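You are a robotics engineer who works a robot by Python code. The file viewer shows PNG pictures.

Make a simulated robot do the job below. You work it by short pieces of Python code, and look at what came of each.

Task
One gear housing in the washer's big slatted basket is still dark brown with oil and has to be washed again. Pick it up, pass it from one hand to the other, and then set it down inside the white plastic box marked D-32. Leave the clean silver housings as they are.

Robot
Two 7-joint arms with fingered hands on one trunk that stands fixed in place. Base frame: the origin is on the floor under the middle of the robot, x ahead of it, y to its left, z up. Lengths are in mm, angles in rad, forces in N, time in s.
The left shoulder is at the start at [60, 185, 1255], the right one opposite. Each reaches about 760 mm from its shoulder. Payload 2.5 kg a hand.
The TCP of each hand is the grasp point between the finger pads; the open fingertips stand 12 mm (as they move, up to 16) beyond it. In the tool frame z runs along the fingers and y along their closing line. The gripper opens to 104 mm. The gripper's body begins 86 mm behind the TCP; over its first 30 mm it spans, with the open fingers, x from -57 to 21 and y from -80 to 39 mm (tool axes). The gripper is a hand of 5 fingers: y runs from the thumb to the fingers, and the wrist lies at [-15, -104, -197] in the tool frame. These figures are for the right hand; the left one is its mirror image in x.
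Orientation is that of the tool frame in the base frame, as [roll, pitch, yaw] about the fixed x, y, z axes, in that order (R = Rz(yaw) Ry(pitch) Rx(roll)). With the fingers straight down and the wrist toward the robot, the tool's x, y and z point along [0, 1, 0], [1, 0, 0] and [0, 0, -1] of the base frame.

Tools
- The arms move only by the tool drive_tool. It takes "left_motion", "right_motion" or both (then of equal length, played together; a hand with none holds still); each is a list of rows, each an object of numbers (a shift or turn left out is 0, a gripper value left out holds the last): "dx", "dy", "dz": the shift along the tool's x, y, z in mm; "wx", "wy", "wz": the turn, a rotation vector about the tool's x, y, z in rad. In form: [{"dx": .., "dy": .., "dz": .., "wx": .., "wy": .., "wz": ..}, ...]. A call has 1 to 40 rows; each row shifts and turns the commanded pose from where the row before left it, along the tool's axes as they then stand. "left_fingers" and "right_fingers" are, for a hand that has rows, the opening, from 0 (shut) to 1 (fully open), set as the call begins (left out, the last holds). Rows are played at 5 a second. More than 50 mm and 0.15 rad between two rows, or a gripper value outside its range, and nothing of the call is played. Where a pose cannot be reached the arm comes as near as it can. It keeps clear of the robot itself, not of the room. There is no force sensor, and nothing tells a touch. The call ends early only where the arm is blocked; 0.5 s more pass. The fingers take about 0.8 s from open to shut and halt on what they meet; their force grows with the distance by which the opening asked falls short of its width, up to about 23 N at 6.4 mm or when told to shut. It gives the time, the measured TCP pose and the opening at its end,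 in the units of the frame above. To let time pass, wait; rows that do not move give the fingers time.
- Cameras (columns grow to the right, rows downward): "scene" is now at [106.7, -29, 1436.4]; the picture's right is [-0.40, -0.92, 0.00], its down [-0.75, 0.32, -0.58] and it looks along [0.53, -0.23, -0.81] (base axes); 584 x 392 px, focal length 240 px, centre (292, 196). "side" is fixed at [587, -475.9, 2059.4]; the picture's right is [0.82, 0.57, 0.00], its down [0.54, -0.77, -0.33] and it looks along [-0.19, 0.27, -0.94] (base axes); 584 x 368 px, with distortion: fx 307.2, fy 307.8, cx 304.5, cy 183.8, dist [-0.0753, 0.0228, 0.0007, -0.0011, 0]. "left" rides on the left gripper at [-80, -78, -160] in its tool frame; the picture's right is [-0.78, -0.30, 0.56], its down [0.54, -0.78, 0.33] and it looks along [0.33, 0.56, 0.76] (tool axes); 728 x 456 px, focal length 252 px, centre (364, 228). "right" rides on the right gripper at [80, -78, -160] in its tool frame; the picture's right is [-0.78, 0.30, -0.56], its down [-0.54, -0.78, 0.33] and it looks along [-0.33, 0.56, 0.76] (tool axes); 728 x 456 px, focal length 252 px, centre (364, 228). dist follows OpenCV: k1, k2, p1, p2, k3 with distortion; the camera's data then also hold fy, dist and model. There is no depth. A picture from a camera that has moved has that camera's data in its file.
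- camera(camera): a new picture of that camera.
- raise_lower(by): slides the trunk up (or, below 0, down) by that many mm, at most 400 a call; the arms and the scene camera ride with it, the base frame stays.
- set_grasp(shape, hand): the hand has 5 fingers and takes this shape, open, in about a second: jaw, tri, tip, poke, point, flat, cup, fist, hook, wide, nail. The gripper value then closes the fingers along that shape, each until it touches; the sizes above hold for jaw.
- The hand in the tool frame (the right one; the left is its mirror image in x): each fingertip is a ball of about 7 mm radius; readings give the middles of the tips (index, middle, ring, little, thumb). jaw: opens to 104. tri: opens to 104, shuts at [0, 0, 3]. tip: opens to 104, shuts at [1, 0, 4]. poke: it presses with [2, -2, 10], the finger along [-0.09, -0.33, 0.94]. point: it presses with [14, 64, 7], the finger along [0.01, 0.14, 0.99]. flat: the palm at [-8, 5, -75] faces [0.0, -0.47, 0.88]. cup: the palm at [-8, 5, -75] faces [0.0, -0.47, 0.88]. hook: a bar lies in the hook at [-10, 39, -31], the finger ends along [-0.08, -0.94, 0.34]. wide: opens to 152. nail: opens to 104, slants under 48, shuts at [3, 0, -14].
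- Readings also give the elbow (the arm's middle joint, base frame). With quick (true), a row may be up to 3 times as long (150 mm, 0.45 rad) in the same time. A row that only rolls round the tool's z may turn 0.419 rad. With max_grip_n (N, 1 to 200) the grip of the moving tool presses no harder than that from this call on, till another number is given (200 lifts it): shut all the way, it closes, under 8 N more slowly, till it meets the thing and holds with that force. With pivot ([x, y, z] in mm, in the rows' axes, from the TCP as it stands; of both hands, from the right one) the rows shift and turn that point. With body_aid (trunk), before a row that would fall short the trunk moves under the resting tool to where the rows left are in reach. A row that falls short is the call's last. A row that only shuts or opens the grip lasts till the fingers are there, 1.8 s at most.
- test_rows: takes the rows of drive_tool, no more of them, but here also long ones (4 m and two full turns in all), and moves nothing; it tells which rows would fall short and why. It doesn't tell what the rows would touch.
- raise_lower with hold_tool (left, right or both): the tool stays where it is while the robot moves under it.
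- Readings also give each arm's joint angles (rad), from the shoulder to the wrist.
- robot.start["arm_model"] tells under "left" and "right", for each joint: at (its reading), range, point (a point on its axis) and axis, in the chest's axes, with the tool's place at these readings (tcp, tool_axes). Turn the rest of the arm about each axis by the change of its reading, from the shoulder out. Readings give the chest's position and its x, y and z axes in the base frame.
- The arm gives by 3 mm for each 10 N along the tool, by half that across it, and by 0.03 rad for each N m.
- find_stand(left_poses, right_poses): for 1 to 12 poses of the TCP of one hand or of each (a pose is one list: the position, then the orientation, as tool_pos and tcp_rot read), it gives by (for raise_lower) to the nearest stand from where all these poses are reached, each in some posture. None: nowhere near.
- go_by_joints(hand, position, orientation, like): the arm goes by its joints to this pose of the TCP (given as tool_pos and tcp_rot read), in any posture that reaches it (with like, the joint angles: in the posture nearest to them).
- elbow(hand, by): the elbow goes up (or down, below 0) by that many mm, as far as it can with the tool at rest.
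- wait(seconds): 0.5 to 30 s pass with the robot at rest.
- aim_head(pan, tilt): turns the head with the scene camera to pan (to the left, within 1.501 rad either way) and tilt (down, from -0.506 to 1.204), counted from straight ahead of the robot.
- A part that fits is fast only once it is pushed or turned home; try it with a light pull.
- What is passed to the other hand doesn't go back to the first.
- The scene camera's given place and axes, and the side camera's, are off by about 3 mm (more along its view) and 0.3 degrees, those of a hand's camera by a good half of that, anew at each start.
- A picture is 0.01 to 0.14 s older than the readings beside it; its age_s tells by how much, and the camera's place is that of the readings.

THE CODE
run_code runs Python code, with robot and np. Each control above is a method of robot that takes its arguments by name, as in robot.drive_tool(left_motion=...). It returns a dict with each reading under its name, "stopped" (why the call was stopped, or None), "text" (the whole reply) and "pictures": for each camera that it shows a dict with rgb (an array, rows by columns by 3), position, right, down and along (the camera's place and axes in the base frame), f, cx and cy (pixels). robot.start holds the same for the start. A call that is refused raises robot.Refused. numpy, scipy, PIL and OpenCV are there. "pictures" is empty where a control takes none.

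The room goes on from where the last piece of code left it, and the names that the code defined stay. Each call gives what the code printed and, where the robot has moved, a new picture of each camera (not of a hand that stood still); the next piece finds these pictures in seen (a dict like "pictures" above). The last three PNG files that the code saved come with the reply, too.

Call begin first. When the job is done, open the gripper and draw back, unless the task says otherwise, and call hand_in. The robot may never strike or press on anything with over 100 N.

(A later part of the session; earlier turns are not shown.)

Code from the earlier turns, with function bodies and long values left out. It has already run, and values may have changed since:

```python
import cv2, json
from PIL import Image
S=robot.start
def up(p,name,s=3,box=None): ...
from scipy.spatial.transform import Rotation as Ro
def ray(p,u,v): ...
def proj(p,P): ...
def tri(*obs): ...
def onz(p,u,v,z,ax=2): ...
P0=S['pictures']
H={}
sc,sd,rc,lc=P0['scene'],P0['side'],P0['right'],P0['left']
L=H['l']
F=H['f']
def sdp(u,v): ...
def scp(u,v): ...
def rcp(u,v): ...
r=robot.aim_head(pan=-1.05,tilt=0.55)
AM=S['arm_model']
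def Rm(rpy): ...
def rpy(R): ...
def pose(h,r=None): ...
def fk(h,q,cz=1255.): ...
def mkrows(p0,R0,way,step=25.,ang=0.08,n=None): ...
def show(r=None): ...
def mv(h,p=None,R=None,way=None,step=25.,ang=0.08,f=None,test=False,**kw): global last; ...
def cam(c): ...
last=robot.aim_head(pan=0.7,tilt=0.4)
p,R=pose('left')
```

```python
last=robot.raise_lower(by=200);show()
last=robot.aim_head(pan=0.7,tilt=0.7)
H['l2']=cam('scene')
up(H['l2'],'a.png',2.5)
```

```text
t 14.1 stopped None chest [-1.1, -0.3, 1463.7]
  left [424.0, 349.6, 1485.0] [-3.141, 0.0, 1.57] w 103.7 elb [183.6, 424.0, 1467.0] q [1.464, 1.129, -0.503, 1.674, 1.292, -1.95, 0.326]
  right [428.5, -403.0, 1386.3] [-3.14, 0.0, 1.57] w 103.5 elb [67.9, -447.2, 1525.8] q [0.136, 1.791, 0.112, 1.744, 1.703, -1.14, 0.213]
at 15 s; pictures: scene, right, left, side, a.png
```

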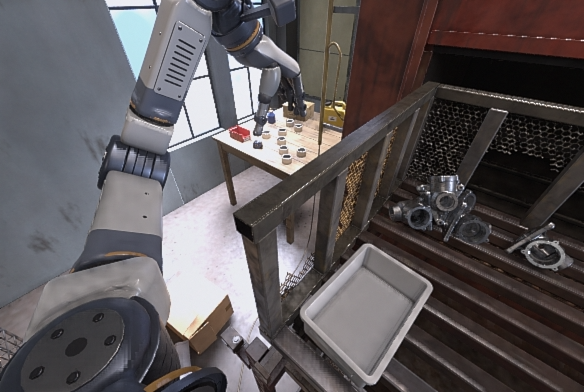

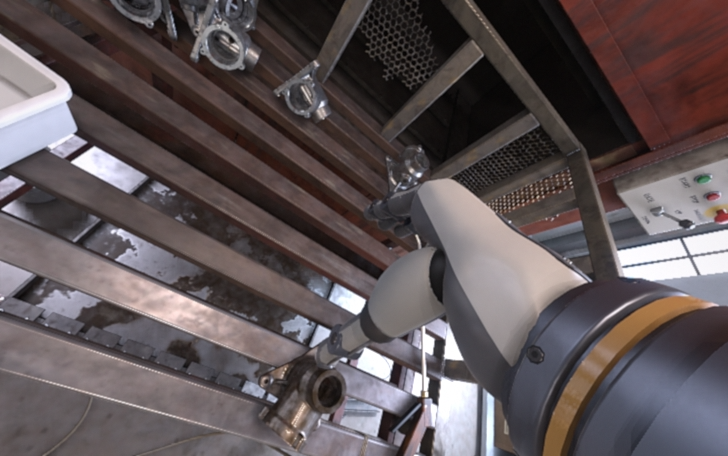

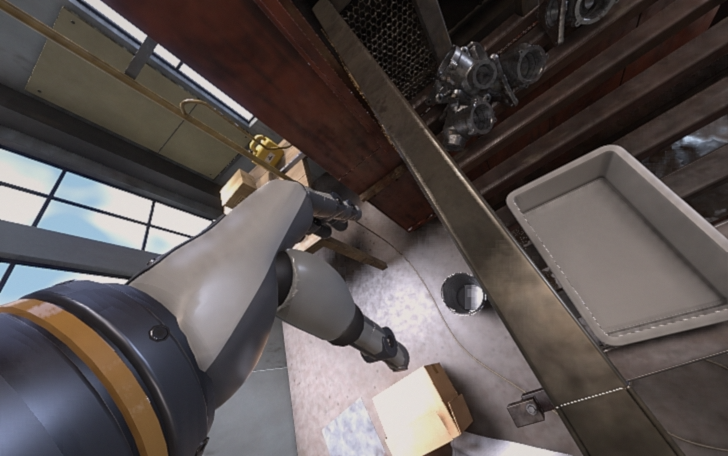

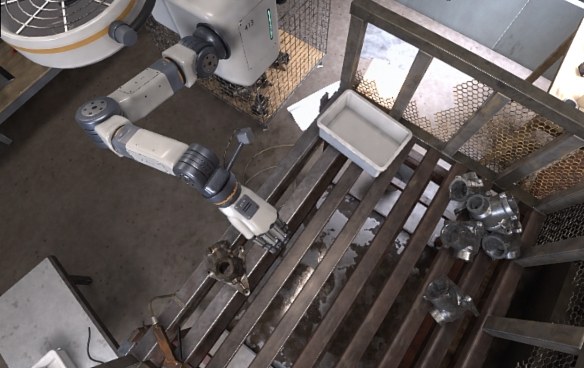

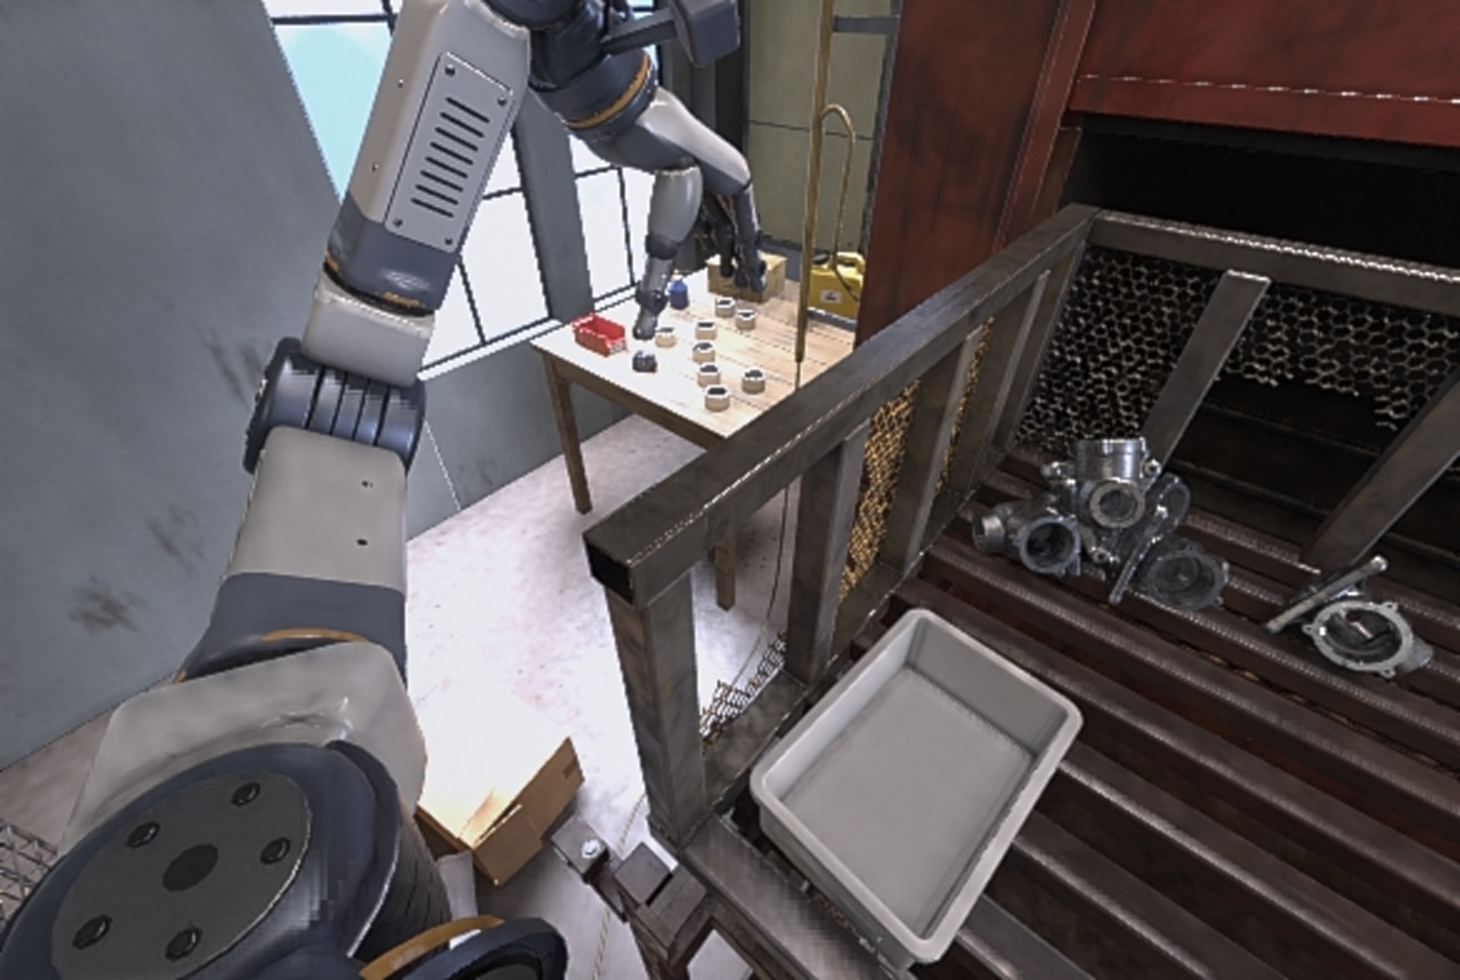

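```python
L2=H['l2'];P1=dict(seen)
print('inner top',tri((L,583/2.5,347/2.5),(L2,629/2.5,565/2.5)))
print('outer top',tri((L,523/2.5,330/2.5),(L2,584/2.5,535/2.5)))
print('inner bot',tri((L,590/2.5,432/2.5),(L2,637/2.5,606/2.5)))
print('far top',tri((L,1108/2.5,215/2.5),(L2,1097/2.5,211/2.5)))
print('foot',tri((L,660/2.5,935/2.5),(L2,682/2.5,848/2.5)))
up(L2,'a.png',10,(295,330,385,392))
up(P1['right'],'b.png',8,(245,335,365,456))
up(P1['left'],'c.png',4,(490,130,728,360))
```

```text
inner top (array([ 245.8,  247.7, 1412.5]), [0.6, 0.6])
outer top (array([ 244.6,  285.5, 1413.2]), [0.5, 0.5])
inner bot (array([ 244.5,  246. , 1378.6]), [0.5, 0.5])
far top (array([1163.5,  249.2, 1409.3]), [2.0, 2.0])
foot (array([253.4, 246.5, 976.6]), [0.8, 0.8])
at 15 s; pictures: a.png, b.png, c.png
```

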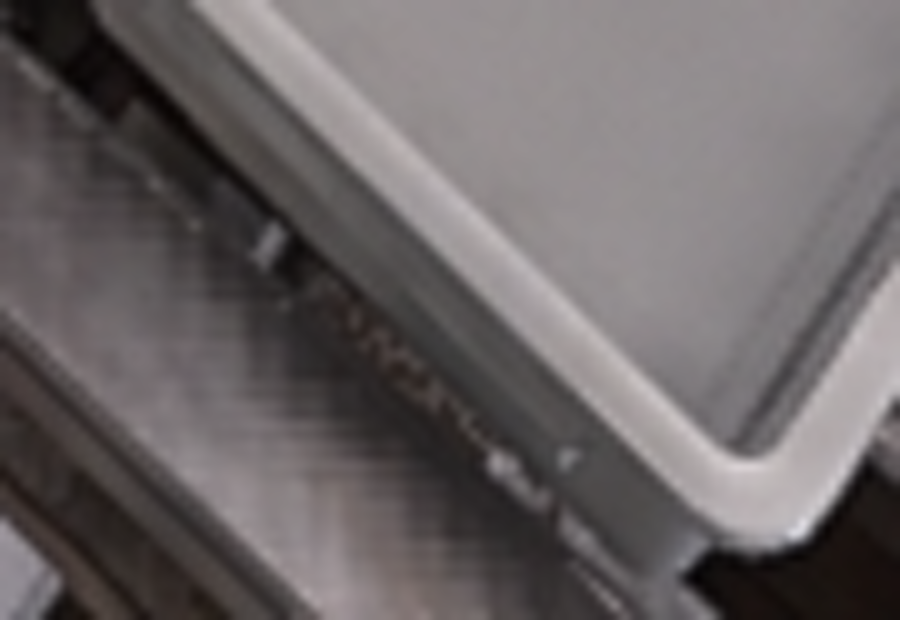

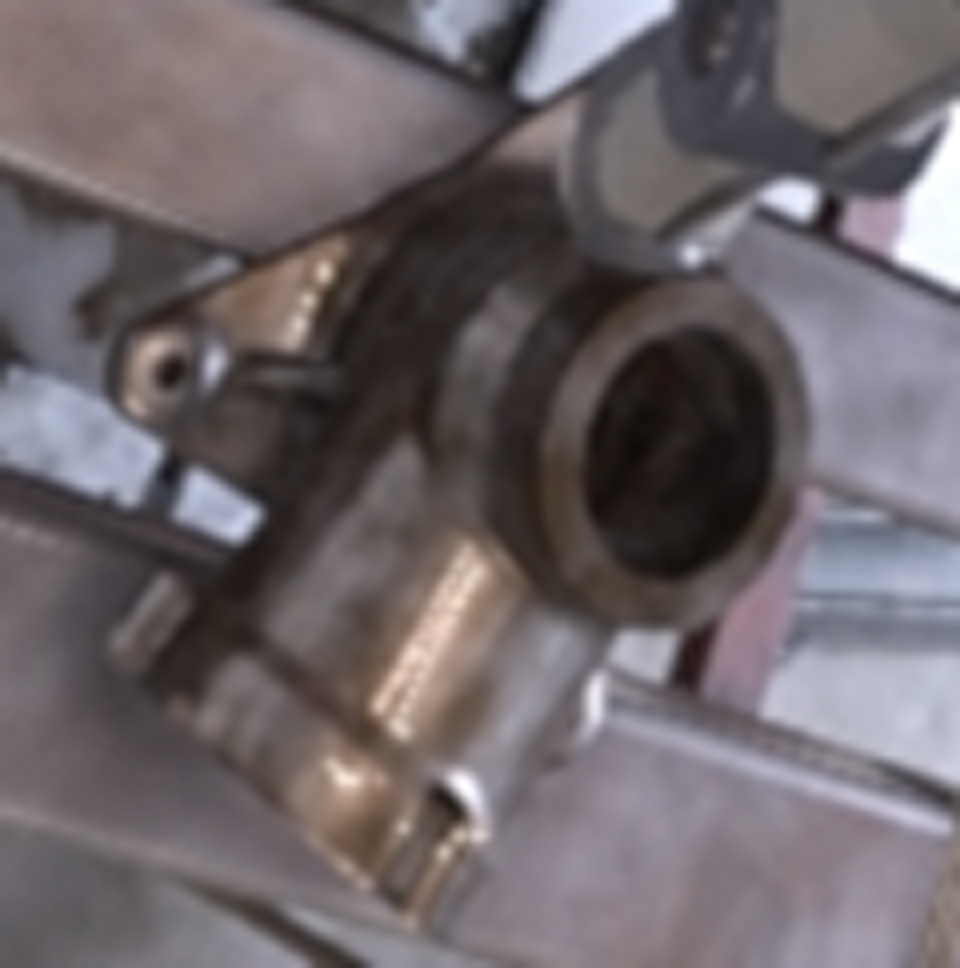

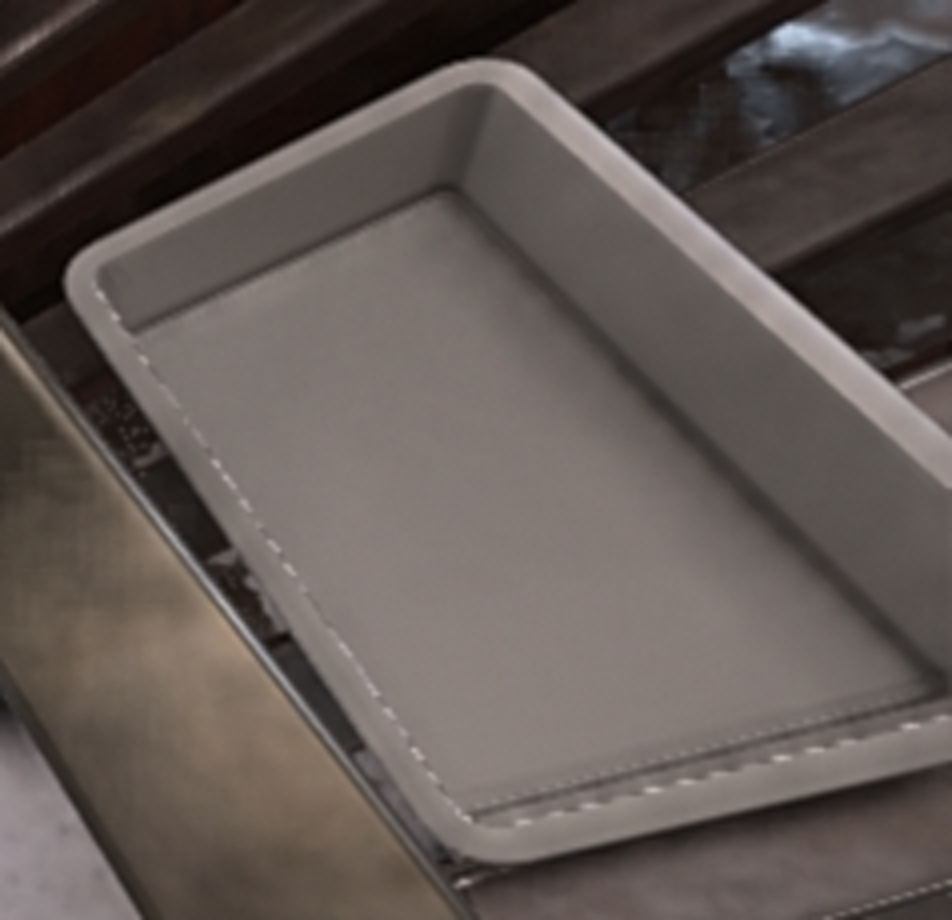

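```python
RD=np.array([[0,1,0],[1,0,0],[0,0,-1.]])
last=robot.aim_head(pan=-0.9,tilt=0.9)
V=[]
mv('right',[430,-640,1230],RD,test=True)
mv('right',[430,-640,1230],RD,step=30)
V.append(cam('right'))
def crop(p,P,name,half=70,s=6):
    u,v=proj(p,P)[0];h,w=p['rgb'].shape[:2]
    x0=int(np.clip(u-half,0,w-2*half));y0=int(np.clip(v-half,0,h-2*half))
    im=p['rgb'][y0:y0+2*half,x0:x0+2*half].astype(float)/255
    im=(im**0.7*255).astype(np.uint8)
    up(im,name,s);print(name,'origin',x0,y0,'scale',s);return x0,y0,s
crop(V[-1],[345,-558,1060],'a.png',100,5)
```

```text
right hand would fall short: row 12 (row 12: the arm is stretched; short by 12.0 mm and 0.0 rad; no clear posture reaches the last pose from here; it does with the tool turned by [-0.367, -0.367, 0.0] rad about the base axes; with body_aid the robot looks for a place from which the rows are in reach)
right fingertips at the last pose, as now bent (base frame): [[488.0, -634.0, 1226.0], [489.0, -651.0, 1225.0], [489.0, -668.0, 1229.0], [487.0, -683.0, 1248.0], [371.0, -640.0, 1226.0]]
t 19.9 stopped None chest [-0.6, -0.2, 1464.0]
  left [423.0, 350.1, 1485.7] [-3.141, 0.0, 1.57] w 103.7 elb [183.7, 424.0, 1468.6] q [1.457, 1.133, -0.501, 1.679, 1.295, -1.944, 0.328]
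  right [430.5, -629.0, 1235.1] [-3.14, 0.0, 1.572] w 103.5 elb [196.0, -420.7, 1448.3] q [1.316, 1.077, -0.401, 0.152, 1.187, -1.243, -1.096]
a.png origin 85 248 scale 5
at 20 s; pictures: scene, right, side, a.png
```

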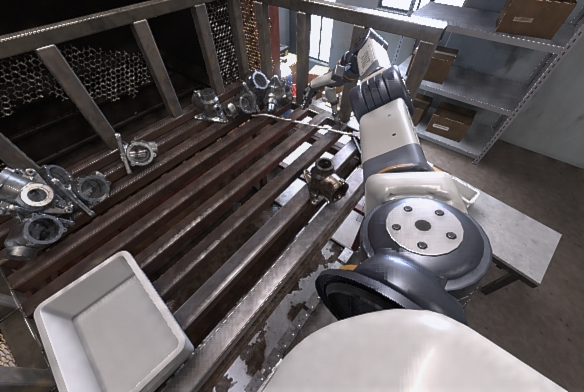

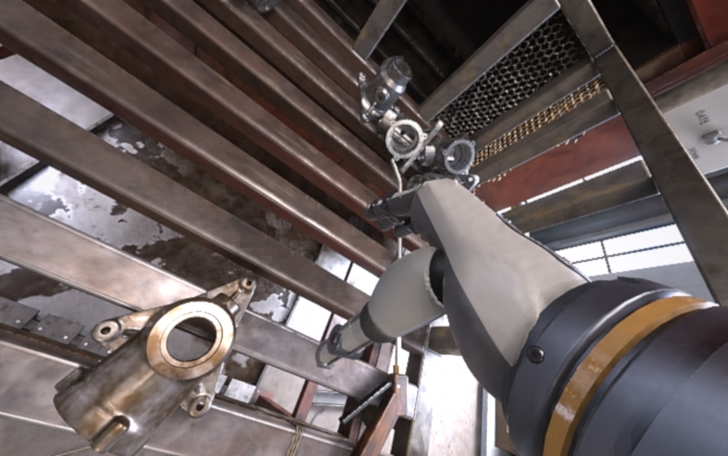

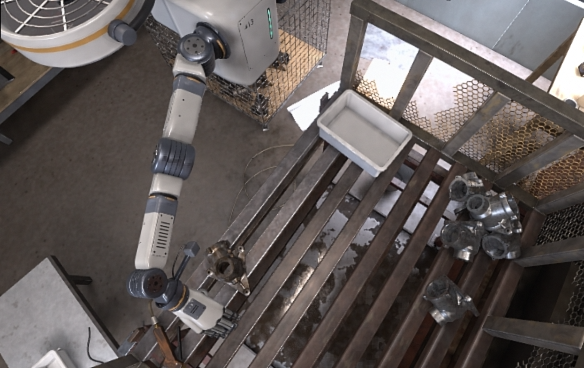

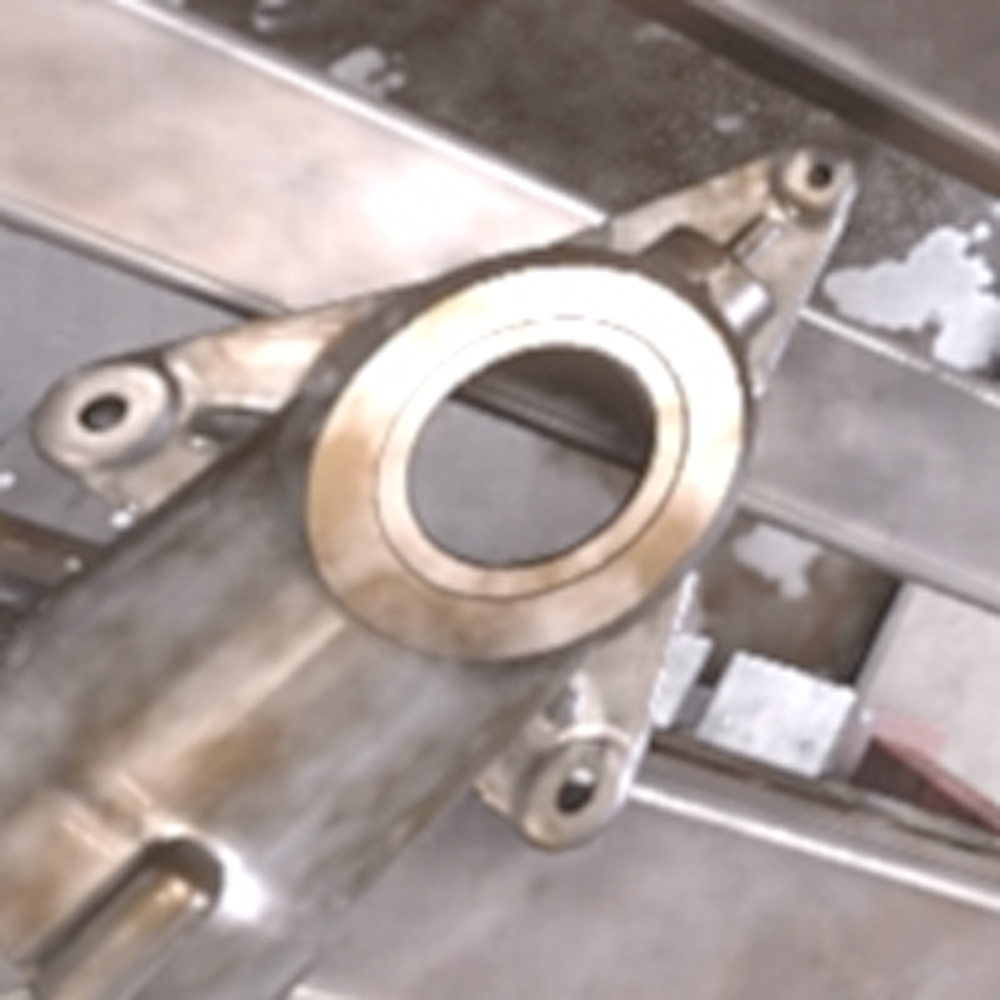

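```python
def ortho(p,c,e1,e2,half=120,s=4,g=0.75,grid=20):
    # image right = e1, image up = e2
    n=int(2*half*s);a=(np.arange(n)+.5)/s-half
    A,B=np.meshgrid(a,-a)
    P=np.array(c,float)+A.reshape(-1,1)*np.array(e1,float)+B.reshape(-1,1)*np.array(e2,float)
    uv=proj(p,P).reshape(n,n,2).astype(np.float32)-0.5
    im=cv2.remap(p['rgb'],uv[...,0],uv[...,1],cv2.INTER_CUBIC)
    im=((im/255.)**g*255).astype(np.uint8).copy()
    for k in range(-int(half//grid)*grid,int(half)+1,grid):
        i=int((k+half)*s)
        for k2 in range(-int(half//grid)*grid,int(half)+1,grid):
            cv2.circle(im,(i,int((k2+half)*s)),2,(0,255,0) if (k and k2) else (255,0,0),-1)
        cv2.putText(im,str(k),(i-10,12),0,0.4,(255,255,0));cv2.putText(im,str(-k),(0,i+4),0,0.4,(255,255,0))
    return im
def sv(im,name): Image.fromarray(im).save(name)
c=[352,-558]
sv(np.hstack([ortho(V[0],c+[z],[0,-1,0],[1,0,0],120,3) for z in (1117,1055)]),'a.png')
sv(np.hstack([ortho(V[0],c+[1012],[0,-1,0],[1,0,0],120,3),ortho(P1['right'],c+[1055],[0,-1,0],[1,0,0],120,3)]),'b.png')
print(V[0]['position'])
v0=lambda u,v:(V[0],85+u/5,248+v/5)
print('earA',tri(sdp(403,227),scp(168,578),rcp(180,440),v0(103,413)))
print('earB',tri(sdp(455,575),scp(172,280),rcp(665,90),v0(820,175)))
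print('earC',tri(sdp(152,415),v0(574,793)))
print('top',tri(scp(512,175),rcp(835,570),v0(535,455)))
```

```text
[ 351.1 -548.2 1395.4]
earA (array([ 332.3, -485.2, 1012.8]), [3.1, 2.2, 2.8, 2.4])
earB (array([ 436.6, -582.4, 1013.3]), [2.6, 1.4, 1.5, 2.8])
earC (array([ 304. , -601.2, 1053.4]), [0.9, 0.9])
top (array([ 352.4, -557.3, 1117.8]), [1.9, 0.7, 1.5])
at 20 s; pictures: a.png, b.png
```

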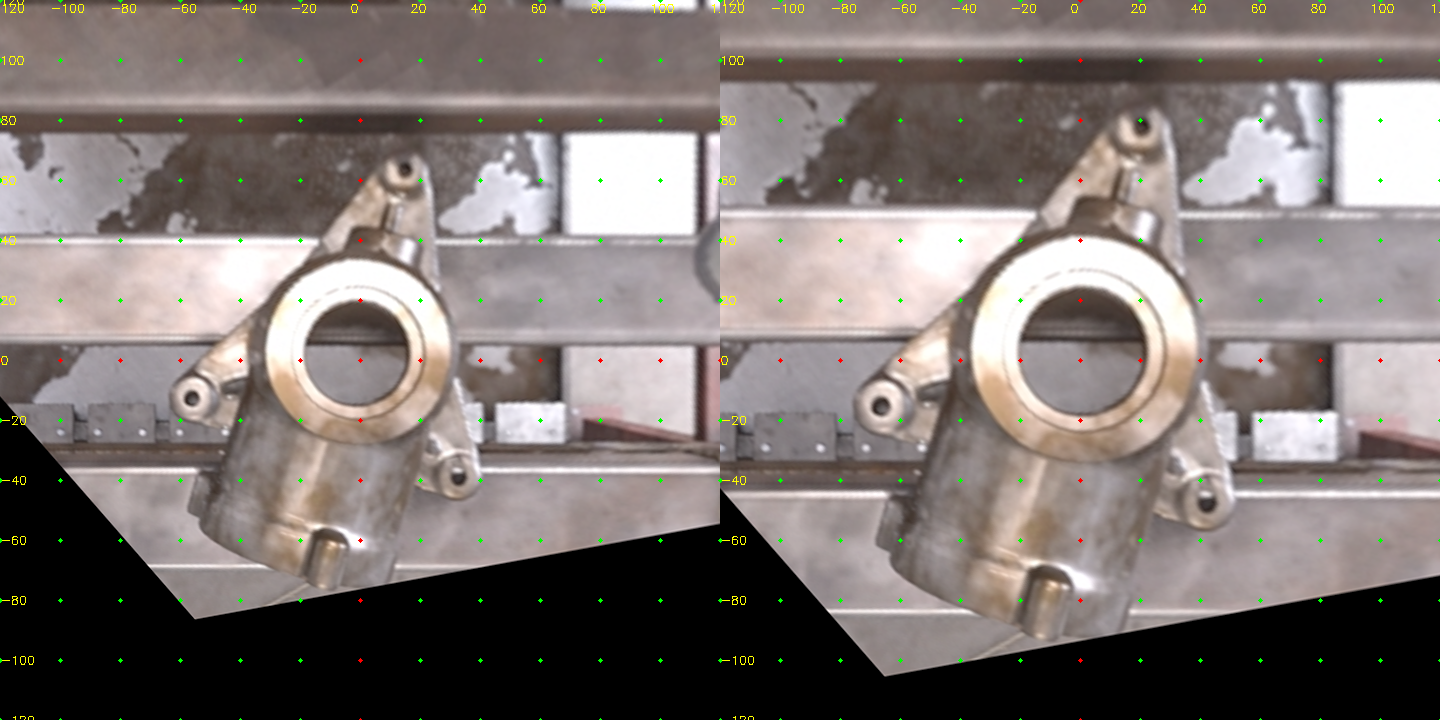

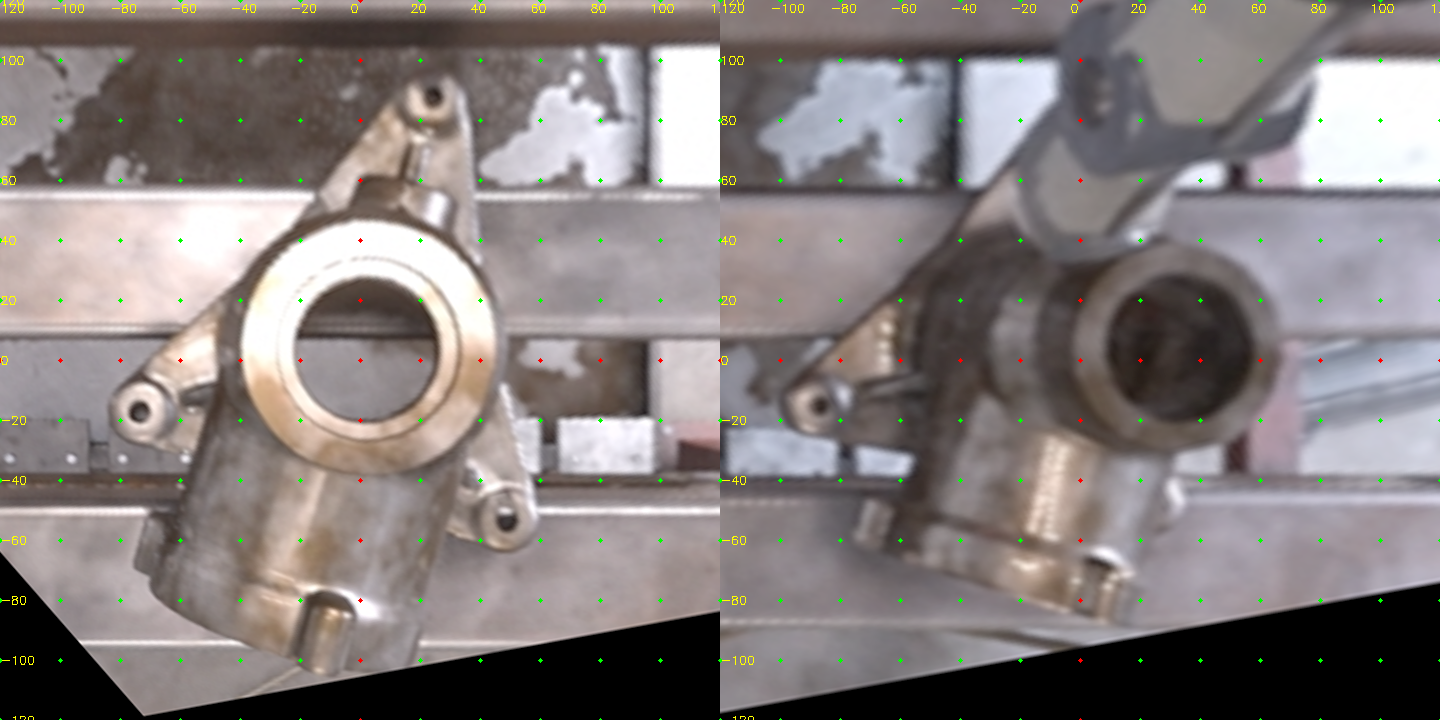

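```python
from scipy.optimize import least_squares
def Rz(a): return Ro.from_euler('z',a,degrees=True).as_matrix()
def ik(h,p,R,cz,q0,elb=None,w=0.02):
    lo,hi=np.array(AM[h]['range']).T
    def f(q):
        P,Q,pts,ax=fk(h,q,cz)
        r=[P-p,200*Ro.from_matrix(Q.T@R).as_rotvec()]
        if elb is not None: r.append(w*(pts[3]-elb))
        else: r.append(0.5*(q-q0))
        return np.concatenate(r)
    s=least_squares(f,np.clip(q0,lo+1e-3,hi-1e-3),bounds=(lo,hi),max_nfev=60)
    P,Q,pts,ax=fk(h,s.x,cz)
    return s.x,np.linalg.norm(s.fun[:6]),pts,np.min(np.minimum(s.x-lo,hi-s.x))
def boxd(P,lo,hi): return np.linalg.norm(np.maximum(0,np.maximum(np.array(lo)-P,P-np.array(hi))),axis=-1)
def walld(pts):
    t=np.linspace(0,1,15)[:,None]
    P=np.vstack([pts[1]+(pts[3]-pts[1])*t,pts[3]+(pts[5]-pts[3])*t,pts[5]+(pts[6]-pts[5])*t])
    return boxd(P,[244,246,950],[1200,287,1414]).min()
for h in('left','right'):
    P,Q,pts,ax=fk(h,last[h+'_joint angles'],last['chest position'][2]);print(h,P.round(1),last[h+'_tool_pos'],pts[3].round(),last[h+'_elbow'])
def Rgr(az,th):
    X=np.array([np.cos(np.radians(az)),np.sin(np.radians(az)),0]);Z=np.array([0,0,1.]);t=np.radians(th)
    z=-X*np.cos(t)-Z*np.sin(t);y=np.cross(Z,X);return np.stack([np.cross(y,z),y,z],1)
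def scan(h,p,R,cz,n=10):
    sh=np.array([60,185 if h=='left' else -185,cz]);q0=np.array(last[h+'_joint angles'])
    W=p+R@np.array([15 if h=='left' else -15,-104,-197]);d=W-sh;u=d/np.linalg.norm(d)
    dn=np.array([0,0,-1.]);dn-=u*(u@dn);dn/=np.linalg.norm(dn);o=np.cross(u,dn)*(1 if h=='left' else -1)
    rad=np.sqrt(max(1,266**2-(np.linalg.norm(d)/2)**2))
    for a in np.linspace(-20,180,n+1):
        e=sh+d/2+rad*(dn*np.cos(np.radians(a))+o*np.sin(np.radians(a)))
        q,err,pts,m=ik(h,p,R,cz,q0,e);q0=q
        print('  sw',int(a),'err %.1f'%err,'elb',pts[3].round(),'marg %.2f'%m,'wall %.0f'%walld(pts),q.round(2))
print('pick');scan('right',np.array([320,-548,1060.]),Rgr(164,35),1463,5)
for cz in(1463,1540):
  for yw in(0,25):
    print('place',cz,yw);scan('left',np.array([443,98,1110.]),Rz(yw)@RD,cz)
```

```text
left [ 424.3  349.8 1485. ] [423.0, 350.1, 1485.7] [ 184.  425. 1467.] [183.7, 424.0, 1468.6]
right [ 430.1 -629.4 1235.3] [430.5, -629.0, 1235.1] [ 195. -419. 1448.] [196.0, -420.7, 1448.3]
pick
  sw -20 err 112.9 elb [ 121. -328. 1241.] marg 0.00 wall 471 [ 0.23  0.49  1.03  0.03  2.86 -0.91 -1.67]
  sw 20 err 112.9 elb [ 101. -324. 1234.] marg 0.00 wall 471 [ 0.25  0.5   2.57  0.03  1.3  -0.93 -1.65]
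  sw 60 err 112.9 elb [ 101. -324. 1234.] marg 0.00 wall 471 [ 0.25  0.5   2.57  0.03  1.3  -0.93 -1.65]
  sw 100 err 112.9 elb [ 105. -327. 1237.] marg 0.00 wall 471 [ 0.25  0.49  2.19  0.03  1.68 -0.92 -1.65]
  sw 140 err 112.9 elb [ 114. -330. 1241.] marg 0.00 wall 471 [ 0.23  0.49  1.54  0.03  2.34 -0.91 -1.66]
  sw 180 err 112.9 elb [ 121. -328. 1241.] marg 0.00 wall 471 [ 0.23  0.49  1.03  0.03  2.86 -0.91 -1.67]
place 1463 0
  sw -20 err 0.0 elb [  98.  103. 1208.] marg 0.10 wall 133 [ 0.07 -0.3  -0.06  1.97 -0.29 -1.39 -0.06]
  sw 0 err 0.0 elb [ 110.  172. 1197.] marg 0.37 wall 105 [ 0.11 -0.03 -0.25  1.97 -0.15 -1.45  0.22]
  sw 20 err 0.0 elb [ 133.  240. 1208.] marg 0.53 wall 64 [ 0.21  0.24 -0.46  1.97  0.   -1.48  0.52]
  sw 40 err 0.0 elb [ 166.  297. 1240.] marg 0.55 wall 22 [ 0.38  0.47 -0.73  1.97  0.16 -1.45  0.81]
  sw 60 err 0.0 elb [ 203.  335. 1289.] marg 0.55 wall 0 [ 0.65  0.65 -1.07  1.97  0.3  -1.38  1.1 ]
  sw 80 err 0.0 elb [ 241.  351. 1349.] marg 0.55 wall 0 [ 1.    0.73 -1.5   1.97  0.42 -1.28  1.39]
  sw 100 err 0.0 elb [ 274.  343. 1413.] marg 0.55 wall 0 [ 1.38  0.69 -1.95  1.97  0.51 -1.15  1.67]
  sw 120 err 0.0 elb [ 300.  310. 1473.] marg 0.24 wall 6 [ 1.67  0.54 -2.32  1.97  0.56 -0.99  1.96]
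  sw 140 err 0.0 elb [ 312.  268. 1516.] marg 0.00 wall 43 [ 1.84  0.35 -2.57  1.97  0.56 -0.86  2.22]
  sw 160 err 0.1 elb [ 312.  268. 1516.] marg 0.00 wall 43 [ 1.84  0.35 -2.57  1.97  0.56 -0.86  2.22]
  sw 180 err 0.1 elb [ 312.  268. 1516.] marg 0.00 wall 43 [ 1.84  0.35 -2.57  1.97  0.56 -0.86  2.22]
place 1463 25
  sw -20 err 0.0 elb [ 101.   93. 1212.] marg 0.07 wall 165 [ 0.08 -0.33 -0.19  1.89 -0.65 -1.44  0.46]
  sw 0 err 0.0 elb [ 122.  159. 1201.] marg 0.33 wall 127 [ 0.16 -0.07 -0.39  1.89 -0.46 -1.6   0.71]
  sw 20 err 0.0 elb [ 154.  221. 1212.] marg 0.31 wall 76 [ 0.3   0.18 -0.61  1.89 -0.24 -1.69  0.98]
  sw 40 err 0.0 elb [ 192.  271. 1243.] marg 0.28 wall 27 [ 0.49  0.38 -0.88  1.89 -0.   -1.73  1.27]
  sw 60 err 0.0 elb [ 232.  304. 1291.] marg 0.31 wall 0 [ 0.76  0.52 -1.2   1.89  0.24 -1.7   1.55]
  sw 80 err 0.0 elb [ 269.  314. 1350.] marg 0.41 wall 0 [ 1.08  0.57 -1.58  1.89  0.46 -1.6   1.82]
  sw 100 err 0.0 elb [ 299.  302. 1413.] marg 0.56 wall 0 [ 1.4   0.52 -1.96  1.89  0.64 -1.45  2.07]
  sw 120 err 0.0 elb [ 317.  268. 1472.] marg 0.28 wall 31 [ 1.66  0.37 -2.29  1.89  0.79 -1.26  2.29]
  sw 140 err 0.0 elb [ 323.  217. 1520.] marg 0.02 wall 85 [ 1.85  0.16 -2.55  1.89  0.91 -1.04  2.5 ]
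  sw 160 err 0.0 elb [ 323.  213. 1523.] marg 0.00 wall 88 [ 1.86  0.14 -2.57  1.89  0.92 -1.02  2.51]
  sw 180 err 0.1 elb [ 323.  213. 1523.] marg 0.00 wall 89 [ 1.86  0.14 -2.57  1.89  0.92 -1.02  2.51]
place 1540 0
  sw -20 err 0.0 elb [  79.  113. 1280.] marg 0.13 wall 133 [-0.   -0.27 -0.03  1.75 -0.26 -1.1  -0.02]
  sw 0 err 0.0 elb [  89.  178. 1271.] marg 0.39 wall 105 [ 0.03 -0.01 -0.25  1.75 -0.17 -1.16  0.27]
  sw 20 err 0.0 elb [ 112.  239. 1280.] marg 0.64 wall 70 [ 0.13  0.24 -0.49  1.75 -0.06 -1.19  0.56]
  sw 40 err 0.0 elb [ 146.  289. 1306.] marg 0.76 wall 35 [ 0.3   0.45 -0.78  1.75  0.05 -1.19  0.86]
  sw 60 err 0.0 elb [ 188.  323. 1345.] marg 0.76 wall 2 [ 0.54  0.6  -1.14  1.75  0.16 -1.17  1.15]
  sw 80 err 0.0 elb [ 231.  335. 1393.] marg 0.76 wall 0 [ 0.86  0.66 -1.55  1.75  0.25 -1.11  1.44]
  sw 100 err 0.0 elb [ 272.  324. 1445.] marg 0.59 wall 0 [ 1.18  0.61 -1.98  1.75  0.33 -1.03  1.74]
  sw 120 err 0.0 elb [ 304.  293. 1493.] marg 0.23 wall 22 [ 1.44  0.46 -2.34  1.75  0.38 -0.94  2.05]
  sw 140 err 0.0 elb [ 321.  256. 1525.] marg 0.00 wall 53 [ 1.58  0.31 -2.57  1.75  0.39 -0.86  2.3 ]
  sw 160 err 0.0 elb [ 321.  256. 1525.] marg 0.00 wall 53 [ 1.58  0.31 -2.57  1.75  0.39 -0.86  2.3 ]
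  sw 180 err 0.1 elb [ 321.  256. 1525.] marg 0.00 wall 53 [ 1.58  0.31 -2.57  1.75  0.39 -0.86  2.3 ]
place 1540 25
  sw -20 err 0.0 elb [  85.  107. 1282.] marg 0.12 wall 162 [ 0.02 -0.28 -0.17  1.68 -0.63 -1.2   0.61]
  sw 0 err 0.0 elb [ 103.  167. 1273.] marg 0.36 wall 127 [ 0.09 -0.04 -0.39  1.68 -0.47 -1.34  0.84]
  sw 20 err 0.0 elb [ 134.  222. 1282.] marg 0.57 wall 85 [ 0.22  0.18 -0.64  1.68 -0.29 -1.44  1.09]
  sw 40 err 0.0 elb [ 173.  266. 1308.] marg 0.52 wall 42 [ 0.41  0.36 -0.93  1.68 -0.09 -1.49  1.35]
  sw 60 err 0.0 elb [ 216.  292. 1346.] marg 0.52 wall 2 [ 0.65  0.48 -1.27  1.68  0.12 -1.48  1.61]
  sw 80 err 0.0 elb [ 258.  299. 1394.] marg 0.58 wall 0 [ 0.94  0.51 -1.65  1.68  0.31 -1.43  1.87]
  sw 100 err 0.0 elb [ 293.  284. 1445.] marg 0.55 wall 9 [ 1.22  0.44 -2.02  1.68  0.5  -1.32  2.12]
  sw 120 err 0.0 elb [ 319.  250. 1492.] marg 0.23 wall 52 [ 1.44  0.3  -2.34  1.68  0.65 -1.18  2.35]
  sw 140 err 0.0 elb [ 329.  209. 1526.] marg 0.00 wall 92 [ 1.58  0.13 -2.57  1.68  0.76 -1.03  2.54]
  sw 160 err 0.0 elb [ 329.  209. 1526.] marg 0.00 wall 92 [ 1.58  0.13 -2.57  1.68  0.76 -1.03  2.54]
  sw 180 err 0.1 elb [ 329.  209. 1526.] marg 0.00 wall 92 [ 1.58  0.13 -2.57  1.68  0.76 -1.03  2.54]
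at 20 s; pictures: none, as the robot has not moved
```

```python
def scan(h,p,R,cz,sws=(0,20,40,60,90,120,140)):
    sh=np.array([60,185 if h=='left' else -185,cz]);q0=np.array([0.2,0.3,-0.4,1.8,0,-1,0.3])
    W=p+R@np.array([15 if h=='left' else -15,-104,-197]);d=W-sh;u=d/np.linalg.norm(d)
    dn=np.array([0,0,-1.]);dn-=u*(u@dn);dn/=np.linalg.norm(dn);o=np.cross(u,dn)*(1 if h=='left' else -1)
    rad=np.sqrt(max(1,266**2-(np.linalg.norm(d)/2)**2));out={}
    for a in sws:
        e=sh+d/2+rad*(dn*np.cos(np.radians(a))+o*np.sin(np.radians(a)))
        q,err,pts,m=ik(h,p,R,cz,q0,e);q0=q;out[a]=q
        print('  sw',int(a),'err %.1f'%err,'elb',pts[3].round(),'wr',pts[5].round(),'marg %.2f'%m,'wall %.0f'%walld(pts),q.round(2))
    return out
for cz in (1463,1400):
    print('pick',cz);scan('right',np.array([320,-548,1060.]),Rgr(164,35),cz)
for yw in(45,60,84):
    print('place',1520,yw);scan('left',np.array([443,98,1110.]),Rz(yw)@RD,1520)
for az in (240,270):
    X=Rz(az)[:,0];N=np.array([430,-90,1250.])
    print('pass R',az);scan('right',N+35*X-[0,0,47],Rgr(az,35),1500,(0,20,40,60,90))
    print('pass L',az);scan('left',N,Rz(az-360+45)@RD,1500,(0,20,40,60,90))
```

```text
pick 1463
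  sw 0 err 0.0 elb [  55. -177. 1192.] wr [ 185. -401. 1161.] marg 0.31 wall 463 [-0.05 -0.09  1.04  1.63  0.05 -0.43  1.12]
  sw 20 err 0.0 elb [   6. -215. 1199.] wr [ 185. -401. 1161.] marg 0.46 wall 471 [-0.25  0.06  0.79  1.63 -0.26 -0.46  1.72]
  sw 40 err 0.0 elb [ -28. -263. 1219.] wr [ 185. -401. 1161.] marg 0.65 wall 471 [-0.41  0.25  0.57  1.63 -0.47 -0.56  2.22]
  sw 60 err 0.0 elb [ -45. -315. 1250.] wr [ 185. -401. 1161.] marg 0.39 wall 471 [-0.53  0.47  0.37  1.63 -0.55 -0.68  2.61]
  sw 90 err 0.0 elb [ -36. -375. 1296.] wr [ 185. -401. 1161.] marg 0.00 wall 471 [-0.63  0.77  0.13  1.64 -0.54 -0.85  3.  ]
  sw 120 err 0.1 elb [ -36. -375. 1296.] wr [ 185. -401. 1161.] marg 0.00 wall 471 [-0.63  0.77  0.12  1.64 -0.54 -0.85  3.  ]
  sw 140 err 0.2 elb [ -36. -375. 1296.] wr [ 185. -401. 1161.] marg 0.00 wall 471 [-0.63  0.77  0.12  1.64 -0.54 -0.85  3.  ]
pick 1400
  sw 0 err 0.0 elb [  55. -177. 1129.] wr [ 185. -401. 1161.] marg 0.31 wall 463 [-0.05 -0.09  1.04  1.88  0.03 -0.67  1.14]
  sw 20 err 0.0 elb [  -0. -219. 1138.] wr [ 185. -401. 1161.] marg 0.47 wall 469 [-0.28  0.07  0.83  1.88 -0.12 -0.69  1.59]
  sw 40 err 0.0 elb [ -41. -270. 1164.] wr [ 185. -401. 1161.] marg 0.64 wall 469 [-0.46  0.28  0.64  1.88 -0.25 -0.74  2.02]
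  sw 60 err 0.0 elb [ -61. -325. 1202.] wr [ 185. -401. 1161.] marg 0.53 wall 469 [-0.63  0.51  0.49  1.88 -0.33 -0.82  2.41]
  sw 90 err 0.0 elb [ -49. -399. 1275.] wr [ 185. -401. 1161.] marg 0.07 wall 469 [-0.83  0.89  0.31  1.88 -0.35 -0.97  2.93]
  sw 120 err 0.1 elb [ -43. -408. 1286.] wr [ 185. -401. 1161.] marg 0.00 wall 469 [-0.86  0.95  0.28  1.88 -0.35 -0.99  3.  ]
  sw 140 err 0.1 elb [ -43. -408. 1286.] wr [ 185. -401. 1161.] marg 0.00 wall 469 [-0.86  0.95  0.28  1.88 -0.35 -0.99  3.  ]
place 1520 45
  sw 0 err 0.0 elb [ 129.  150. 1261.] wr [ 359.   35. 1307.] marg 0.30 wall 137 [ 0.19 -0.1  -0.46  1.61 -0.61 -1.59  1.17]
  sw 20 err 0.0 elb [ 162.  202. 1270.] wr [ 359.   35. 1307.] marg 0.30 wall 87 [ 0.33  0.11 -0.71  1.61 -0.35 -1.71  1.39]
  sw 40 err 0.0 elb [ 200.  242. 1296.] wr [ 359.   35. 1307.] marg 0.24 wall 38 [ 0.52  0.27 -0.99  1.61 -0.07 -1.76  1.64]
  sw 60 err 0.0 elb [ 241.  266. 1335.] wr [ 359.   35. 1307.] marg 0.26 wall 0 [ 0.75  0.37 -1.31  1.61  0.21 -1.75  1.9 ]
  sw 90 err 0.0 elb [ 294.  266. 1410.] wr [ 359.   35. 1307.] marg 0.42 wall 0 [ 1.15  0.37 -1.83  1.61  0.61 -1.59  2.25]
  sw 120 err 0.0 elb [ 326.  223. 1485.] wr [ 359.   35. 1307.] marg 0.26 wall 67 [ 1.49  0.2  -2.3   1.61  0.94 -1.32  2.53]
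  sw 140 err 0.0 elb [ 331.  177. 1524.] wr [ 359.   35. 1307.] marg 0.00 wall 118 [ 1.65  0.01 -2.57  1.61  1.13 -1.1   2.67]
place 1520 60
  sw 0 err 0.0 elb [ 150.  137. 1269.] wr [ 378.   15. 1307.] marg 0.26 wall 141 [ 0.28 -0.15 -0.47  1.48 -0.65 -1.73  1.41]
  sw 20 err 0.0 elb [ 181.  184. 1278.] wr [ 378.   15. 1307.] marg 0.16 wall 88 [ 0.41  0.04 -0.73  1.48 -0.35 -1.84  1.62]
  sw 40 err 0.0 elb [ 217.  220. 1302.] wr [ 378.   15. 1307.] marg 0.12 wall 37 [ 0.59  0.19 -1.01  1.48 -0.03 -1.89  1.87]
  sw 60 err 0.0 elb [ 254.  242. 1340.] wr [ 378.   15. 1307.] marg 0.15 wall 4 [ 0.8   0.28 -1.32  1.48  0.3  -1.86  2.12]
  sw 90 err 0.0 elb [ 301.  242. 1410.] wr [ 378.   15. 1307.] marg 0.33 wall 4 [ 1.16  0.28 -1.82  1.48  0.75 -1.68  2.43]
  sw 120 err 0.0 elb [ 327.  203. 1481.] wr [ 378.   15. 1307.] marg 0.28 wall 78 [ 1.47  0.12 -2.28  1.48  1.13 -1.39  2.64]
  sw 140 err 0.0 elb [ 330.  161. 1518.] wr [ 378.   15. 1307.] marg 0.02 wall 130 [ 1.63 -0.05 -2.55  1.48  1.36 -1.16  2.72]
place 1520 84
  sw 0 err 0.0 elb [ 187.  118. 1291.] wr [ 417.   -4. 1307.] marg 0.09 wall 140 [ 0.44 -0.22 -0.44  1.22 -0.63 -1.91  1.8 ]
  sw 20 err 0.0 elb [ 212.  157. 1298.] wr [ 417.   -4. 1307.] marg 0.01 wall 95 [ 0.55 -0.06 -0.71  1.22 -0.27 -2.    1.99]
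  sw 40 err 0.1 elb [ 216.  161. 1300.] wr [ 417.   -4. 1307.] marg 0.00 wall 90 [ 0.56 -0.04 -0.75  1.22 -0.23 -2.01  2.02]
  sw 60 err 0.2 elb [ 216.  161. 1300.] wr [ 417.   -4. 1307.] marg 0.00 wall 89 [ 0.56 -0.04 -0.75  1.22 -0.23 -2.01  2.02]
  sw 90 err 0.3 elb [ 216.  162. 1300.] wr [ 417.   -4. 1307.] marg 0.00 wall 89 [ 0.56 -0.04 -0.75  1.22 -0.22 -2.01  2.02]
  sw 120 err 0.3 elb [ 216.  162. 1300.] wr [ 417.   -4. 1307.] marg 0.00 wall 89 [ 0.56 -0.04 -0.75  1.22 -0.22 -2.01  2.02]
  sw 140 err 0.3 elb [ 216.  161. 1300.] wr [ 417.   -4. 1307.] marg 0.00 wall 89 [ 0.56 -0.04 -0.75  1.22 -0.22 -2.01  2.02]
pass R 240
  sw 0 err 0.0 elb [ -12. -173. 1239.] wr [ 237. -215. 1304.] marg 0.27 wall 447 [-0.34 -0.06  0.16  2.24  0.53 -0.92  0.6 ]
  sw 20 err 0.0 elb [ -15. -252. 1249.] wr [ 237. -215. 1304.] marg 0.27 wall 447 [-0.37  0.25 -0.    2.24  0.42 -0.78  0.98]
  sw 40 err 0.0 elb [   2. -325. 1276.] wr [ 237. -215. 1304.] marg 0.27 wall 447 [-0.34  0.56 -0.18  2.24  0.22 -0.67  1.44]
  sw 60 err 0.0 elb [  38. -383. 1317.] wr [ 237. -216. 1304.] marg 0.27 wall 447 [-0.22  0.85 -0.42  2.24 -0.06 -0.65  1.96]
  sw 90 err 0.0 elb [ 116. -428. 1395.] wr [ 237. -216. 1304.] marg 0.27 wall 447 [ 0.43  1.19 -1.23  2.25 -0.41 -0.76  2.69]
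pass L 240
  sw 0 err 0.0 elb [ 224.  107. 1299.] wr [ 417.   15. 1447.] marg 0.13 wall 134 [ 0.61 -0.27 -0.36  1.59  0.49 -1.77 -0.65]
  sw 20 err 0.0 elb [ 251.  160. 1309.] wr [ 417.   15. 1447.] marg 0.35 wall 84 [ 0.72 -0.05 -0.59  1.59  0.75 -1.62 -0.44]
  sw 40 err 0.0 elb [ 277.  206. 1340.] wr [ 417.   15. 1447.] marg 0.54 wall 40 [ 0.88  0.13 -0.85  1.59  0.99 -1.43 -0.28]
  sw 60 err 0.0 elb [ 299.  239. 1386.] wr [ 417.   15. 1447.] marg 0.67 wall 7 [ 1.09  0.27 -1.14  1.59  1.2  -1.21 -0.16]
  sw 90 err 0.0 elb [ 320.  255. 1473.] wr [ 417.   15. 1447.] marg 0.74 wall 57 [ 1.47  0.34 -1.63  1.59  1.51 -0.84 -0.06]
pass R 270
  sw 0 err 0.0 elb [  94. -199. 1232.] wr [ 325. -295. 1304.] marg 0.43 wall 469 [ 0.06  0.02  0.39  1.86  1.   -1.44  0.08]
  sw 20 err 0.0 elb [  74. -265. 1242.] wr [ 325. -295. 1304.] marg 0.65 wall 476 [-0.02  0.29  0.19  1.86  1.17 -1.19  0.22]
  sw 40 err 0.0 elb [  69. -328. 1271.] wr [ 325. -295. 1304.] marg 0.65 wall 476 [-0.05  0.56 -0.02  1.86  1.32 -0.92  0.32]
  sw 60 err 0.0 elb [  80. -381. 1315.] wr [ 325. -295. 1304.] marg 0.65 wall 476 [ 0.    0.83 -0.26  1.86  1.47 -0.64  0.39]
  sw 90 err 0.0 elb [ 122. -428. 1398.] wr [ 325. -295. 1304.] marg 0.65 wall 476 [ 0.45  1.18 -0.98  1.86  1.88 -0.22  0.29]
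pass L 270
  sw 0 err 0.0 elb [ 196.  101. 1281.] wr [ 367.   -6. 1447.] marg 0.12 wall 149 [ 0.49 -0.28 -0.49  1.78  0.14 -1.7  -0.17]
  sw 20 err 0.0 elb [ 232.  156. 1293.] wr [ 367.   -6. 1447.] marg 0.34 wall 91 [ 0.64 -0.06 -0.69  1.78  0.38 -1.63  0.1 ]
  sw 40 err 0.0 elb [ 267.  203. 1326.] wr [ 367.   -6. 1447.] marg 0.50 wall 43 [ 0.83  0.12 -0.92  1.78  0.59 -1.5   0.34]
  sw 60 err 0.0 elb [ 296.  235. 1377.] wr [ 367.   -6. 1447.] marg 0.66 wall 11 [ 1.06  0.26 -1.19  1.78  0.78 -1.33  0.56]
  sw 90 err 0.0 elb [ 321.  250. 1473.] wr [ 367.   -6. 1447.] marg 0.72 wall 58 [ 1.47  0.32 -1.65  1.78  0.99 -1.01  0.84]
at 20 s; pictures: none, as the robot has not moved
```

```python
def wd():
    P,Q,pts,ax=fk('left',last['left_joint angles'],last['chest position'][2]);print('  wall dist of left arm axis %.0f'%walld(pts),'wrist',pts[5].round());return walld(pts)
def safe(h,p=None,R=None,way=None,step=25.,ang=0.08,**kw):
    t=mv(h,p,R,way,step,ang,test=True)
    if 'every row is in reach' in t['text']: return mv(h,p,R,way,step,ang,**kw)
    print('NOT MOVED')
last=robot.raise_lower(by=70);show()
last=robot.aim_head(pan=0.5,tilt=0.6)
safe('left',[440,200,1540],RD);wd()
```

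```text
t 21.3 stopped None chest [-0.1, 0.1, 1530.0]
  left [424.7, 350.8, 1554.5] [-3.139, 0.0, 1.57] w 103.7 elb [185.0, 425.8, 1537.9] q [1.491, 1.129, -0.527, 1.665, 1.299, -1.95, 0.326]
  right [430.7, -630.0, 1304.5] [-3.14, 0.0, 1.57] w 103.5 elb [196.4, -415.6, 1517.0] q [1.349, 1.073, -0.414, 0.131, 1.173, -1.246, -1.101]
every row is in reach
left fingertips at the last pose, as now bent (base frame): [[497.0, 195.0, 1536.0], [498.0, 212.0, 1535.0], [499.0, 229.0, 1539.0], [496.0, 244.0, 1558.0], [380.0, 201.0, 1537.0]]
t 25.1 stopped None chest [-0.2, -0.2, 1535.8]
  left [438.5, 200.2, 1538.5] [-3.141, -0.002, 1.57] w 103.7 elb [227.1, 391.8, 1576.6] q [1.766, 0.941, -1.014, 1.897, 1.377, -1.826, 0.857]
  right [430.4, -630.1, 1304.7] [-3.14, 0.002, 1.57] w 103.5 elb [194.1, -417.8, 1516.5] q [1.316, 1.077, -0.401, 0.148, 1.187, -1.239, -1.098]
  wall dist of left arm axis 171 wrist [ 334.  215. 1737.]
at 25 s; pictures: scene, right, left, side
```

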